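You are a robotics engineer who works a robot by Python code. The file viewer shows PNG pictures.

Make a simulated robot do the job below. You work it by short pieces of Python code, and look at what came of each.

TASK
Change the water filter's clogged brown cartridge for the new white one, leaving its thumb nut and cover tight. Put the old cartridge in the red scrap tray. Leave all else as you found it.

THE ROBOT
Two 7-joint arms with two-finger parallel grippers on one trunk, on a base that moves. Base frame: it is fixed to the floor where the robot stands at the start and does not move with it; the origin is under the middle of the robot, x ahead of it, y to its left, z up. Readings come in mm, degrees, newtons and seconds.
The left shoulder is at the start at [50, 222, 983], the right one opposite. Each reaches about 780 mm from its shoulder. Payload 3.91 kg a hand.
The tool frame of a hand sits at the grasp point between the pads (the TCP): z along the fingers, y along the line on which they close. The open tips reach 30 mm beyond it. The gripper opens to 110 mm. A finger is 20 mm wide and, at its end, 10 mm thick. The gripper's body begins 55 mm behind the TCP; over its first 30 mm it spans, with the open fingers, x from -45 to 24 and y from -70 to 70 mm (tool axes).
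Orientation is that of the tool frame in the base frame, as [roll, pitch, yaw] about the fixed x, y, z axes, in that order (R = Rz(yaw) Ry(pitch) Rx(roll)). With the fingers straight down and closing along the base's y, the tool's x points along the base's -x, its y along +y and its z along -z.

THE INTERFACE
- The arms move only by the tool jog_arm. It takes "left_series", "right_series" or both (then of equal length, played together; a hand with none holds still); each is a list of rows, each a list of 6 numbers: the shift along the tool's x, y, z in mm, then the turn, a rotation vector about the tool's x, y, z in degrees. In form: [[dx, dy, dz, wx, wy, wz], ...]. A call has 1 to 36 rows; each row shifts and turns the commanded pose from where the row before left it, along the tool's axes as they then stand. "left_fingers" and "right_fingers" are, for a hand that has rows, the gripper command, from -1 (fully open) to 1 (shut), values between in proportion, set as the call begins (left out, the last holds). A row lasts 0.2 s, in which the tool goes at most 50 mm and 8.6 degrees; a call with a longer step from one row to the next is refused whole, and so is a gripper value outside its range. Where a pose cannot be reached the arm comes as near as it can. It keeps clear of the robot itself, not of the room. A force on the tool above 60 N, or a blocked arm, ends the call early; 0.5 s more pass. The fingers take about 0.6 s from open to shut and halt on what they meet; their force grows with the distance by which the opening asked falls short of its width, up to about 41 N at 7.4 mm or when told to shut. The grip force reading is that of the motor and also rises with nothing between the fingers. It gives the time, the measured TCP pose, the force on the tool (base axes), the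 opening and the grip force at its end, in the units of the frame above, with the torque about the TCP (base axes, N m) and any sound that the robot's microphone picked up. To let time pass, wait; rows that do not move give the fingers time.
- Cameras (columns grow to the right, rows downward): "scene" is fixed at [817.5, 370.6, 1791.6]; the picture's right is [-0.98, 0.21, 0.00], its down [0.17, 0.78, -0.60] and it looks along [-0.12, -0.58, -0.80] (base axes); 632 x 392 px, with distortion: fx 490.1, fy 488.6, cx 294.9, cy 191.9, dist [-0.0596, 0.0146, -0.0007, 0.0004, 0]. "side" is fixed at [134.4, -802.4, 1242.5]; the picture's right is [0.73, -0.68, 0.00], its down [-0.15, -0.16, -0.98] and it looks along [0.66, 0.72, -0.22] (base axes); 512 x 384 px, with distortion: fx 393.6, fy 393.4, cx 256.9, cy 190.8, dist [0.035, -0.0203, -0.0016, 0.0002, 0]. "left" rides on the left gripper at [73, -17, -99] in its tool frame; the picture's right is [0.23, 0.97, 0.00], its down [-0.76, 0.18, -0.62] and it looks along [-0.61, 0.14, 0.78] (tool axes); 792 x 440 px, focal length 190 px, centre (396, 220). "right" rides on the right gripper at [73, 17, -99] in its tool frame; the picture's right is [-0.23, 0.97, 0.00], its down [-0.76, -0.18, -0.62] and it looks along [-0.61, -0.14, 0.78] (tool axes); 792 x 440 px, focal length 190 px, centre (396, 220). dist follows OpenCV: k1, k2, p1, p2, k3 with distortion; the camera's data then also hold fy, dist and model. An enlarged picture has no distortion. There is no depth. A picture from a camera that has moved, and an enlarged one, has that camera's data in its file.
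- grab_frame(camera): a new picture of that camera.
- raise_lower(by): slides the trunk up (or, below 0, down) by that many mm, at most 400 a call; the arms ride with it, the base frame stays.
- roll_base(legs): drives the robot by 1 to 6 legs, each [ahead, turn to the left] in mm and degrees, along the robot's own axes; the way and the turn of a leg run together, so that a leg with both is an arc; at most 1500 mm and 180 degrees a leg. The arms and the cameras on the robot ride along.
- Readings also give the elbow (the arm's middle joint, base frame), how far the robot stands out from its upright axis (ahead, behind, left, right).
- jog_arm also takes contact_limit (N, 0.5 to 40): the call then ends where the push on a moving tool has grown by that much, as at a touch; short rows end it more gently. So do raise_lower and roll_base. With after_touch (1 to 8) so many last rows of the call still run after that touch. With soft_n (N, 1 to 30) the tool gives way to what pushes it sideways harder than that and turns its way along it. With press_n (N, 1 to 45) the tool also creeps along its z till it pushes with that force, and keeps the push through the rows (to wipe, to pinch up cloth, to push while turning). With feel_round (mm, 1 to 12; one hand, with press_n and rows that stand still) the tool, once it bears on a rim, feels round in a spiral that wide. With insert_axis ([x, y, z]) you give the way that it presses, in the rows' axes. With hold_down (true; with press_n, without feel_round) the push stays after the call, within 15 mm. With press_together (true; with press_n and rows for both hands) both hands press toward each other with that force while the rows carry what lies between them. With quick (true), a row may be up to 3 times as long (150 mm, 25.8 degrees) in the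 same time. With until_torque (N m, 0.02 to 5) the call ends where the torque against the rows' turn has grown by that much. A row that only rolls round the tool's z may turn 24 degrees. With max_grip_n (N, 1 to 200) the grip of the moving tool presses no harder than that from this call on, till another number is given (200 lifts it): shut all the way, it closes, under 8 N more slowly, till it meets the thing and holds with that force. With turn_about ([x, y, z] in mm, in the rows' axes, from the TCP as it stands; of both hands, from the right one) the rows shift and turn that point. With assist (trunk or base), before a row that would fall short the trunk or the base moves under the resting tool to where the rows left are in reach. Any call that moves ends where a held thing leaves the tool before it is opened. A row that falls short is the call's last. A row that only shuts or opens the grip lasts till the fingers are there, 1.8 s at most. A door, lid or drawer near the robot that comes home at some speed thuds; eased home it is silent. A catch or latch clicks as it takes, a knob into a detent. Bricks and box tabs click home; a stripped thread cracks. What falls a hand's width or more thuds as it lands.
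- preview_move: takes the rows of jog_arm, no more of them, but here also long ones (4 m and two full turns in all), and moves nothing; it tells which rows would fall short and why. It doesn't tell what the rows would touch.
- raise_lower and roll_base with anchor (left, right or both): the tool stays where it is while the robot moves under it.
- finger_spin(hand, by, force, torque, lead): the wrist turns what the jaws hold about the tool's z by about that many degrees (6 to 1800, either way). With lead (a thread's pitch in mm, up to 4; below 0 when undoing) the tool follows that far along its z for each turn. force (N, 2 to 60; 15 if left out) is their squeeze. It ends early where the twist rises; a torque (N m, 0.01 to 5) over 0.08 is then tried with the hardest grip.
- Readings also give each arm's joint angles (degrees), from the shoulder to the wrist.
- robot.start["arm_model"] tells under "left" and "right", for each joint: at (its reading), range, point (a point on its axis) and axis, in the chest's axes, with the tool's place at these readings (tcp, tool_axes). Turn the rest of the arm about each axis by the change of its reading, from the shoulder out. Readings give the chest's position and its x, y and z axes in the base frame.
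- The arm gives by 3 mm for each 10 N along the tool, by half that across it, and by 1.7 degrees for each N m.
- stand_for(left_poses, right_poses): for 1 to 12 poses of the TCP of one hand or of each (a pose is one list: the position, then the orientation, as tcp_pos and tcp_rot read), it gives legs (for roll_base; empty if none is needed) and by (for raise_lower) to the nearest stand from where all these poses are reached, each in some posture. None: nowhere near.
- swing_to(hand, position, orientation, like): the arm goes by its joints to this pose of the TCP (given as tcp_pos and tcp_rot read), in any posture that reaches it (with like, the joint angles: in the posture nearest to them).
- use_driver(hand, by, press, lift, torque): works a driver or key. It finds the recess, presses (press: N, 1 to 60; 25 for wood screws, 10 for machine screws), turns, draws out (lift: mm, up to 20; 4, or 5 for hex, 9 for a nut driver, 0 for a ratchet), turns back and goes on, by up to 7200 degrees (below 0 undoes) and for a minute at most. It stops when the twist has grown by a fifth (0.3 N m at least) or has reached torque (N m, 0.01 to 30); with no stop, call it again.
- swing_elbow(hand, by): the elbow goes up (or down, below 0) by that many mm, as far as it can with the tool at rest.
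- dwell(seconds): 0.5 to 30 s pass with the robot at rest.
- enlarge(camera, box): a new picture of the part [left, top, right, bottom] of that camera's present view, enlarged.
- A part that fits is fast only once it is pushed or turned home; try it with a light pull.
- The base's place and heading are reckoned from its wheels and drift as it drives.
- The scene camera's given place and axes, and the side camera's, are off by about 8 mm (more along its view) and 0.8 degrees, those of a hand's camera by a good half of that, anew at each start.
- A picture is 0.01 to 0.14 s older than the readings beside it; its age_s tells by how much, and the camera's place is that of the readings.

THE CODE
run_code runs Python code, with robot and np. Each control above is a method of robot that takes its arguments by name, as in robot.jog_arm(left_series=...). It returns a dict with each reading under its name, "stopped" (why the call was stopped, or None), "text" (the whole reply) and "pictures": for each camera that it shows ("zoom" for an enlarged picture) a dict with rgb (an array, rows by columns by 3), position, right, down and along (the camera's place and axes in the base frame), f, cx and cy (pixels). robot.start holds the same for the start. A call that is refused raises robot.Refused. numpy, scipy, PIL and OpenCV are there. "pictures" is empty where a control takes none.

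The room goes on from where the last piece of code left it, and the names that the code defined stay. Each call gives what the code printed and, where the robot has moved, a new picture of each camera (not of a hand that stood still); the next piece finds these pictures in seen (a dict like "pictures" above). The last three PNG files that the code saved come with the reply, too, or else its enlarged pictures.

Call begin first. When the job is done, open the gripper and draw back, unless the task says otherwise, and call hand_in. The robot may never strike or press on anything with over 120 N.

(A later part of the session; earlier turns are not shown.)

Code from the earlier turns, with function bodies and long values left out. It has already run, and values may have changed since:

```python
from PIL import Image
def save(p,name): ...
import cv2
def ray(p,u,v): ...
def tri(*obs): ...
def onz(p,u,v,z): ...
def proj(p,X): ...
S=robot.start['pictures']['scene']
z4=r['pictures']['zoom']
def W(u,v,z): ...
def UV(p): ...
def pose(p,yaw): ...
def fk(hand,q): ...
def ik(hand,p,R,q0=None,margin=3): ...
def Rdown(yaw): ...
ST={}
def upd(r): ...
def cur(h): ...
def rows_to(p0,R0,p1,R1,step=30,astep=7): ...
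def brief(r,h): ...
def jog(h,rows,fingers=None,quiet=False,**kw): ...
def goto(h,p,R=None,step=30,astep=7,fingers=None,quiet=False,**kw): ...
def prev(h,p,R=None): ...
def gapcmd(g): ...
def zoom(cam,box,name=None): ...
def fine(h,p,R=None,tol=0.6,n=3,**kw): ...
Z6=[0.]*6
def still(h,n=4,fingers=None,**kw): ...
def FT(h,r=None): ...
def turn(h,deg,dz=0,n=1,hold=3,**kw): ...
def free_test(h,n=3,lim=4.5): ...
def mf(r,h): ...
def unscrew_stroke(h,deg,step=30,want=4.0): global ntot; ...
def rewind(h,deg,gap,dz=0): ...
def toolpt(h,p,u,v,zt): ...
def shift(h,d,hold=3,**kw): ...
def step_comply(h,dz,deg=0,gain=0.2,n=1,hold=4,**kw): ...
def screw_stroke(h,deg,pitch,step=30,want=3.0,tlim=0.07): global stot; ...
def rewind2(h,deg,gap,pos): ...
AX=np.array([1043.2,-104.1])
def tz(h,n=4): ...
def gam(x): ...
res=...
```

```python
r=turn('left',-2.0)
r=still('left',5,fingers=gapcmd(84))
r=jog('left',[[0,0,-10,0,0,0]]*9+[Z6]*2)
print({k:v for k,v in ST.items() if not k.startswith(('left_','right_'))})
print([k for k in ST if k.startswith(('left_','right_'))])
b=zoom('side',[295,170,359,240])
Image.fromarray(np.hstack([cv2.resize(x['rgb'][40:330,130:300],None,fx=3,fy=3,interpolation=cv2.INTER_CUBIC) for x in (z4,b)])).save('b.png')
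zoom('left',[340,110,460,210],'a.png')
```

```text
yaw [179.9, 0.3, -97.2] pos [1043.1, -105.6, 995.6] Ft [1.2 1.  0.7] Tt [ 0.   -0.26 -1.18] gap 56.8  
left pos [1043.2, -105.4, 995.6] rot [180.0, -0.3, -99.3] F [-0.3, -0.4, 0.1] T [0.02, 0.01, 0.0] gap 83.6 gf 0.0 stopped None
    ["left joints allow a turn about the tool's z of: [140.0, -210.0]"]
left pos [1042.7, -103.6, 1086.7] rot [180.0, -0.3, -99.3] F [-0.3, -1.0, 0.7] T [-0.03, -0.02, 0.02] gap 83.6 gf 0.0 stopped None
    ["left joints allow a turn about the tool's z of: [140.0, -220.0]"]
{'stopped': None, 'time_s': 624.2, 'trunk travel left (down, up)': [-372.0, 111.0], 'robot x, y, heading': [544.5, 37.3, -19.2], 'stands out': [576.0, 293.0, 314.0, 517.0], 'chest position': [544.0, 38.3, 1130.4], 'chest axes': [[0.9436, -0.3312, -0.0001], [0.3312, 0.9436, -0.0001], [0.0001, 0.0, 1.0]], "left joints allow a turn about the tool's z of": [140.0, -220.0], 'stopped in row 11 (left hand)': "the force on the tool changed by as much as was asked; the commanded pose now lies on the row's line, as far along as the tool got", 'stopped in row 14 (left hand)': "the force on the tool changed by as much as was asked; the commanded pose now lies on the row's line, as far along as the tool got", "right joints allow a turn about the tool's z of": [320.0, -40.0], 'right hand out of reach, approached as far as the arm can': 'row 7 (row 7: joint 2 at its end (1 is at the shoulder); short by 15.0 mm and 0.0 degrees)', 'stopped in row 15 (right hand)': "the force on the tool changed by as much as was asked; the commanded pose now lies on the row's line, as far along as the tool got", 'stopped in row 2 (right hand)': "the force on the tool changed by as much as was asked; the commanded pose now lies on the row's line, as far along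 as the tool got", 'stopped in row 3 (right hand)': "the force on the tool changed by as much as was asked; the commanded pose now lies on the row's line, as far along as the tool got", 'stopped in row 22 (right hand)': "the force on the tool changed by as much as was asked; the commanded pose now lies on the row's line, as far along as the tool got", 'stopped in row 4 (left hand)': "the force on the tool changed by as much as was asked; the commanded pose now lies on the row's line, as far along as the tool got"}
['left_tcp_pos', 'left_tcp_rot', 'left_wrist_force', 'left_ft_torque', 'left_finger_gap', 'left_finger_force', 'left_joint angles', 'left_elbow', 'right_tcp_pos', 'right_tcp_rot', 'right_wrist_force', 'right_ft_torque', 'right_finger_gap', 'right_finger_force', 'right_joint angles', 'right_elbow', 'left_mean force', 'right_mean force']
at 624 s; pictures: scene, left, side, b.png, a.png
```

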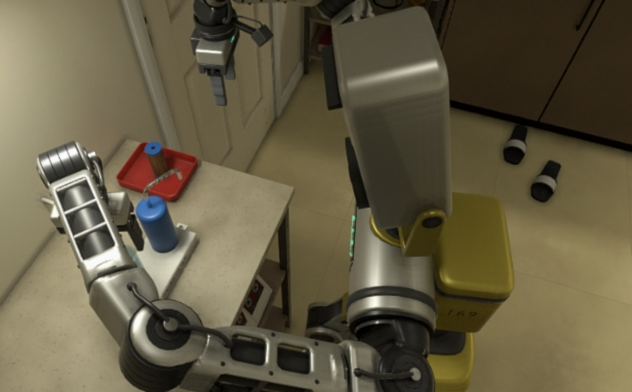

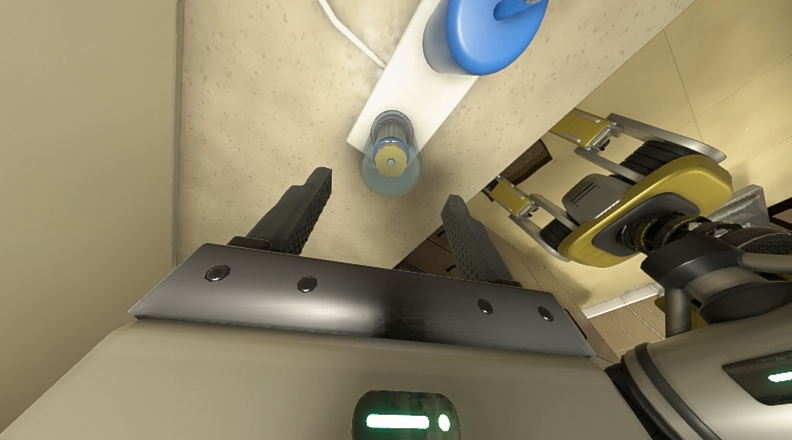

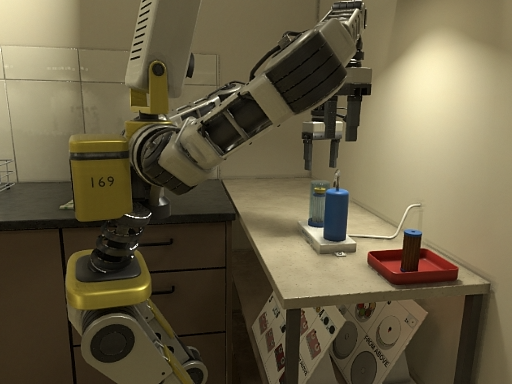

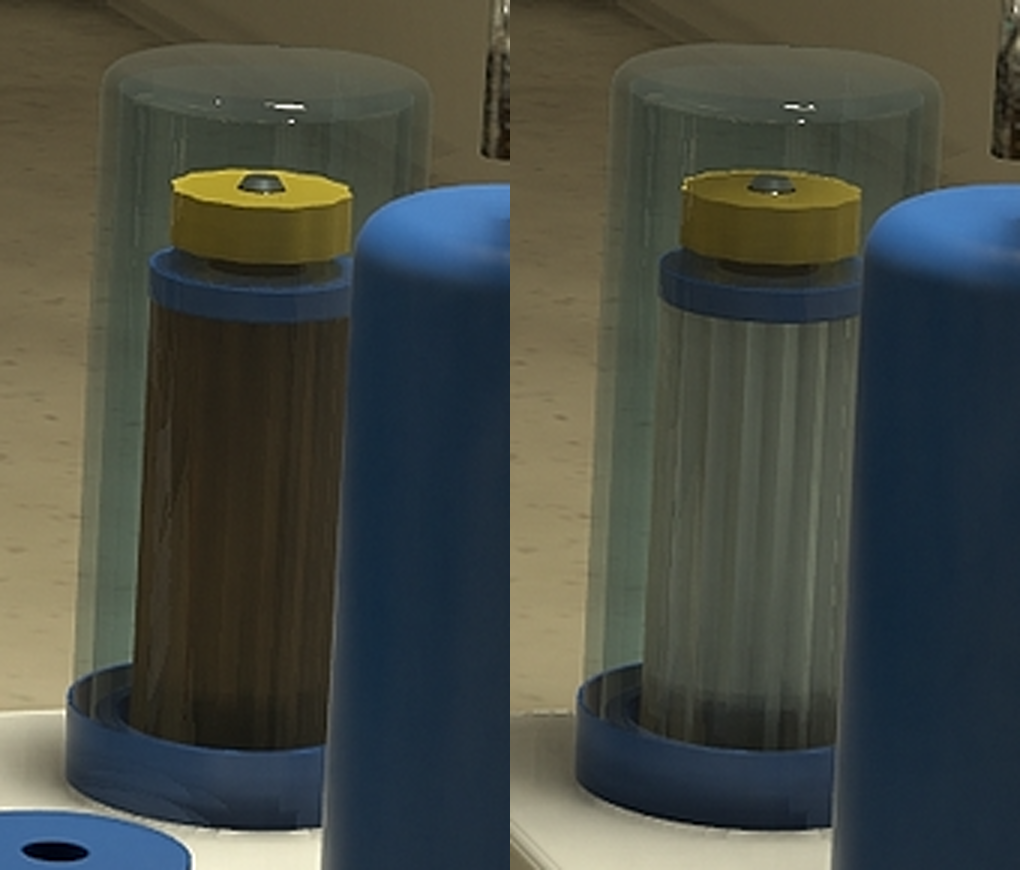

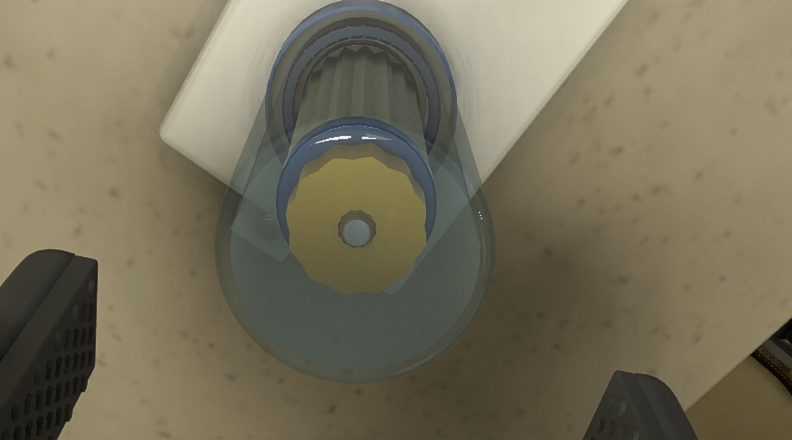

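```python
r=jog('left',[[0,0,-20,0,0,0]]*4+[Z6],fingers=-1)
r=jog('left',[[0,0,0,0,0,16]]*6+[Z6])
r=goto('left',[900,110,1220],step=25)
r=jog('right',[[0,0,-10,0,0,0]]*2+[Z6],fingers=-1)
r=upd(robot.roll_base(legs=[[-220,0]],contact_limit=20)); brief(r,'left')
r=upd(robot.dwell(seconds=2))
zs=zoom('scene',[80,130,260,335],'a.png')
zd=zoom('side',[280,160,470,300],'b.png')
S2=robot.grab_frame(camera='scene')['pictures']['scene']
Image.fromarray(np.hstack([cv2.resize(x['rgb'][120:392,20:310],None,fx=2,fy=2,interpolation=cv2.INTER_CUBIC) for x in (S,S2)])).save('c.png')
```

```text
left pos [1045.2, -103.1, 1164.8] rot [180.0, -0.3, -99.3] F [-0.4, -0.5, -0.8] T [0.02, -0.01, 0.0] gap 109.7 gf 0.1 stopped None
    ["left joints allow a turn about the tool's z of: [140.0, -220.0]"]
left pos [1043.7, -104.3, 1164.6] rot [-179.8, -0.3, 164.8] F [-0.7, -1.2, 0.3] T [-0.02, -0.01, -0.01] gap 109.7 gf 0.0 stopped None
    ["left joints allow a turn about the tool's z of: [40.0, -310.0]"]
left pos [896.5, 110.0, 1220.0] rot [-179.8, 0.0, 164.9] F [0.6, -0.5, 0.6] T [0.01, -0.02, 0.02] gap 109.7 gf 0.0 stopped None
    ["left joints allow a turn about the tool's z of: [60.0, -300.0]"]
right pos [804.3, -331.7, 1217.0] rot [180.0, 0.1, 160.0] F [0.7, 0.7, -0.2] T [-0.02, -0.01, 0.02] gap 109.5 gf 0.1 stopped None
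    ["right joints allow a turn about the tool's z of: [320.0, -40.0]"]
left pos [682.3, 183.0, 1220.7] rot [180.0, -0.1, 164.5] F [-0.2, -0.5, 0.2] T [-0.03, -0.02, 0.0] gap 109.7 gf 0.0 stopped None
at 638 s; pictures: scene, right, left, side, a.png, b.png, c.png
```

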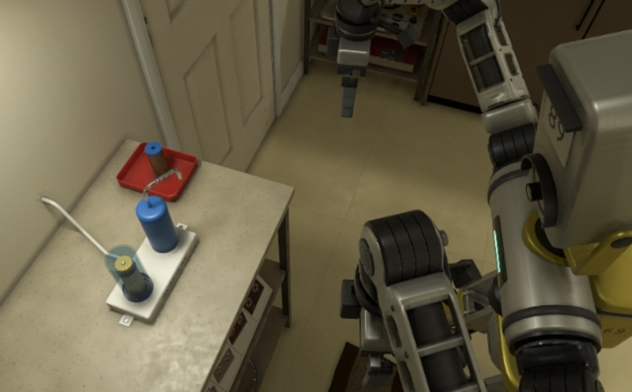

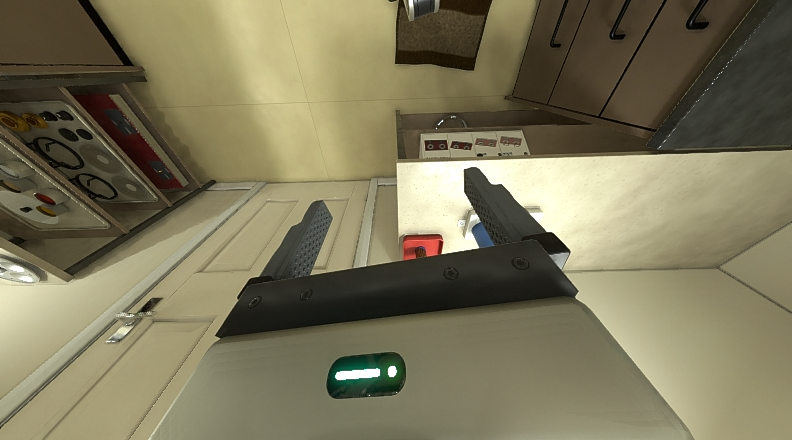

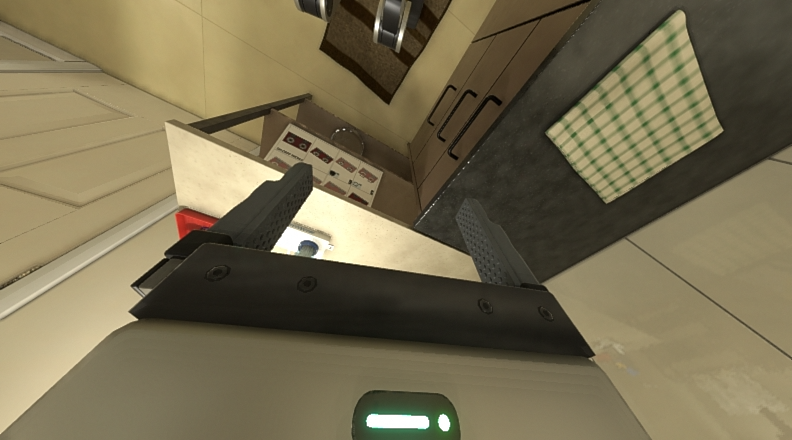

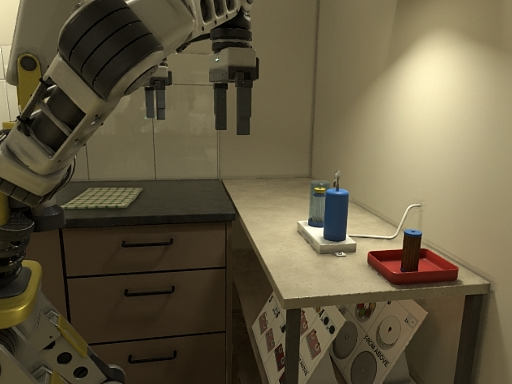

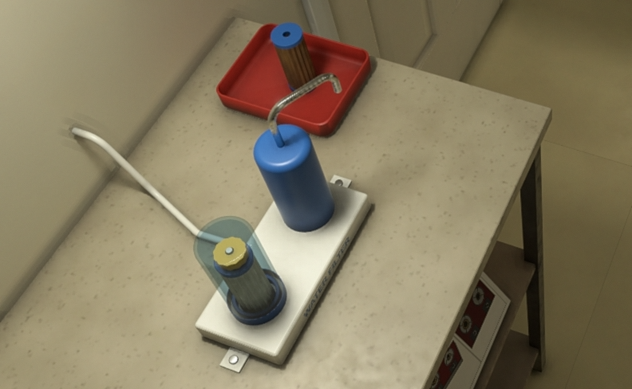

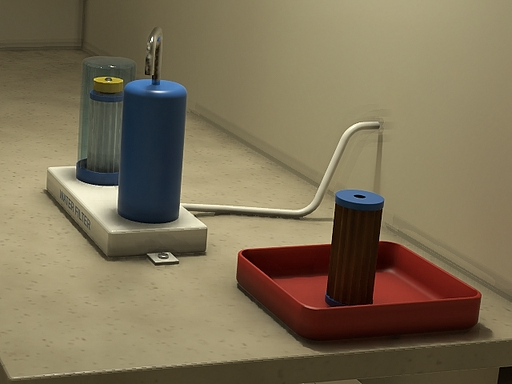

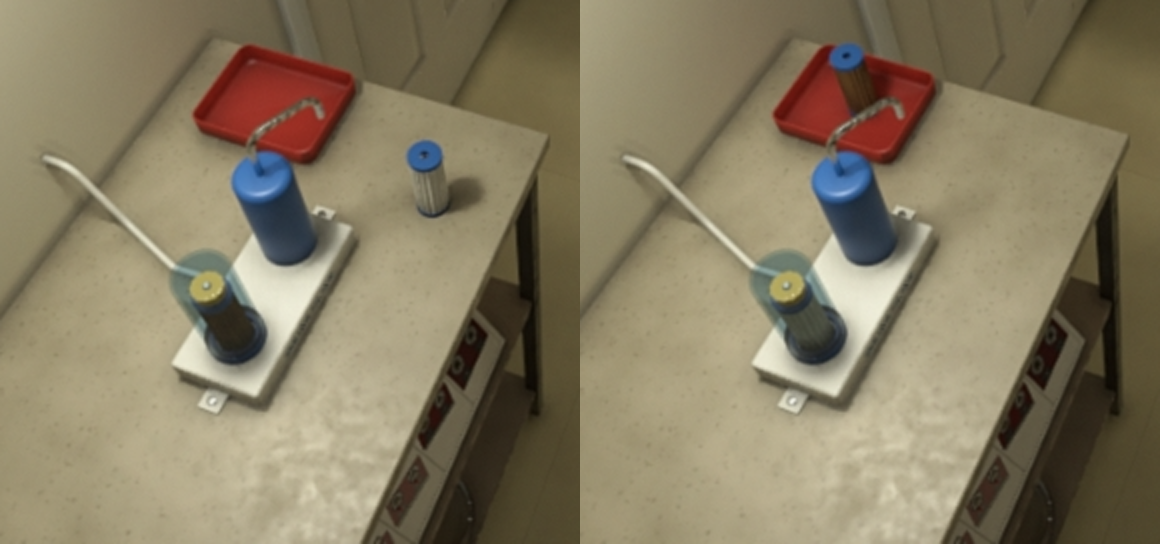

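Request:
hand_in()

```text
Handed in.
```

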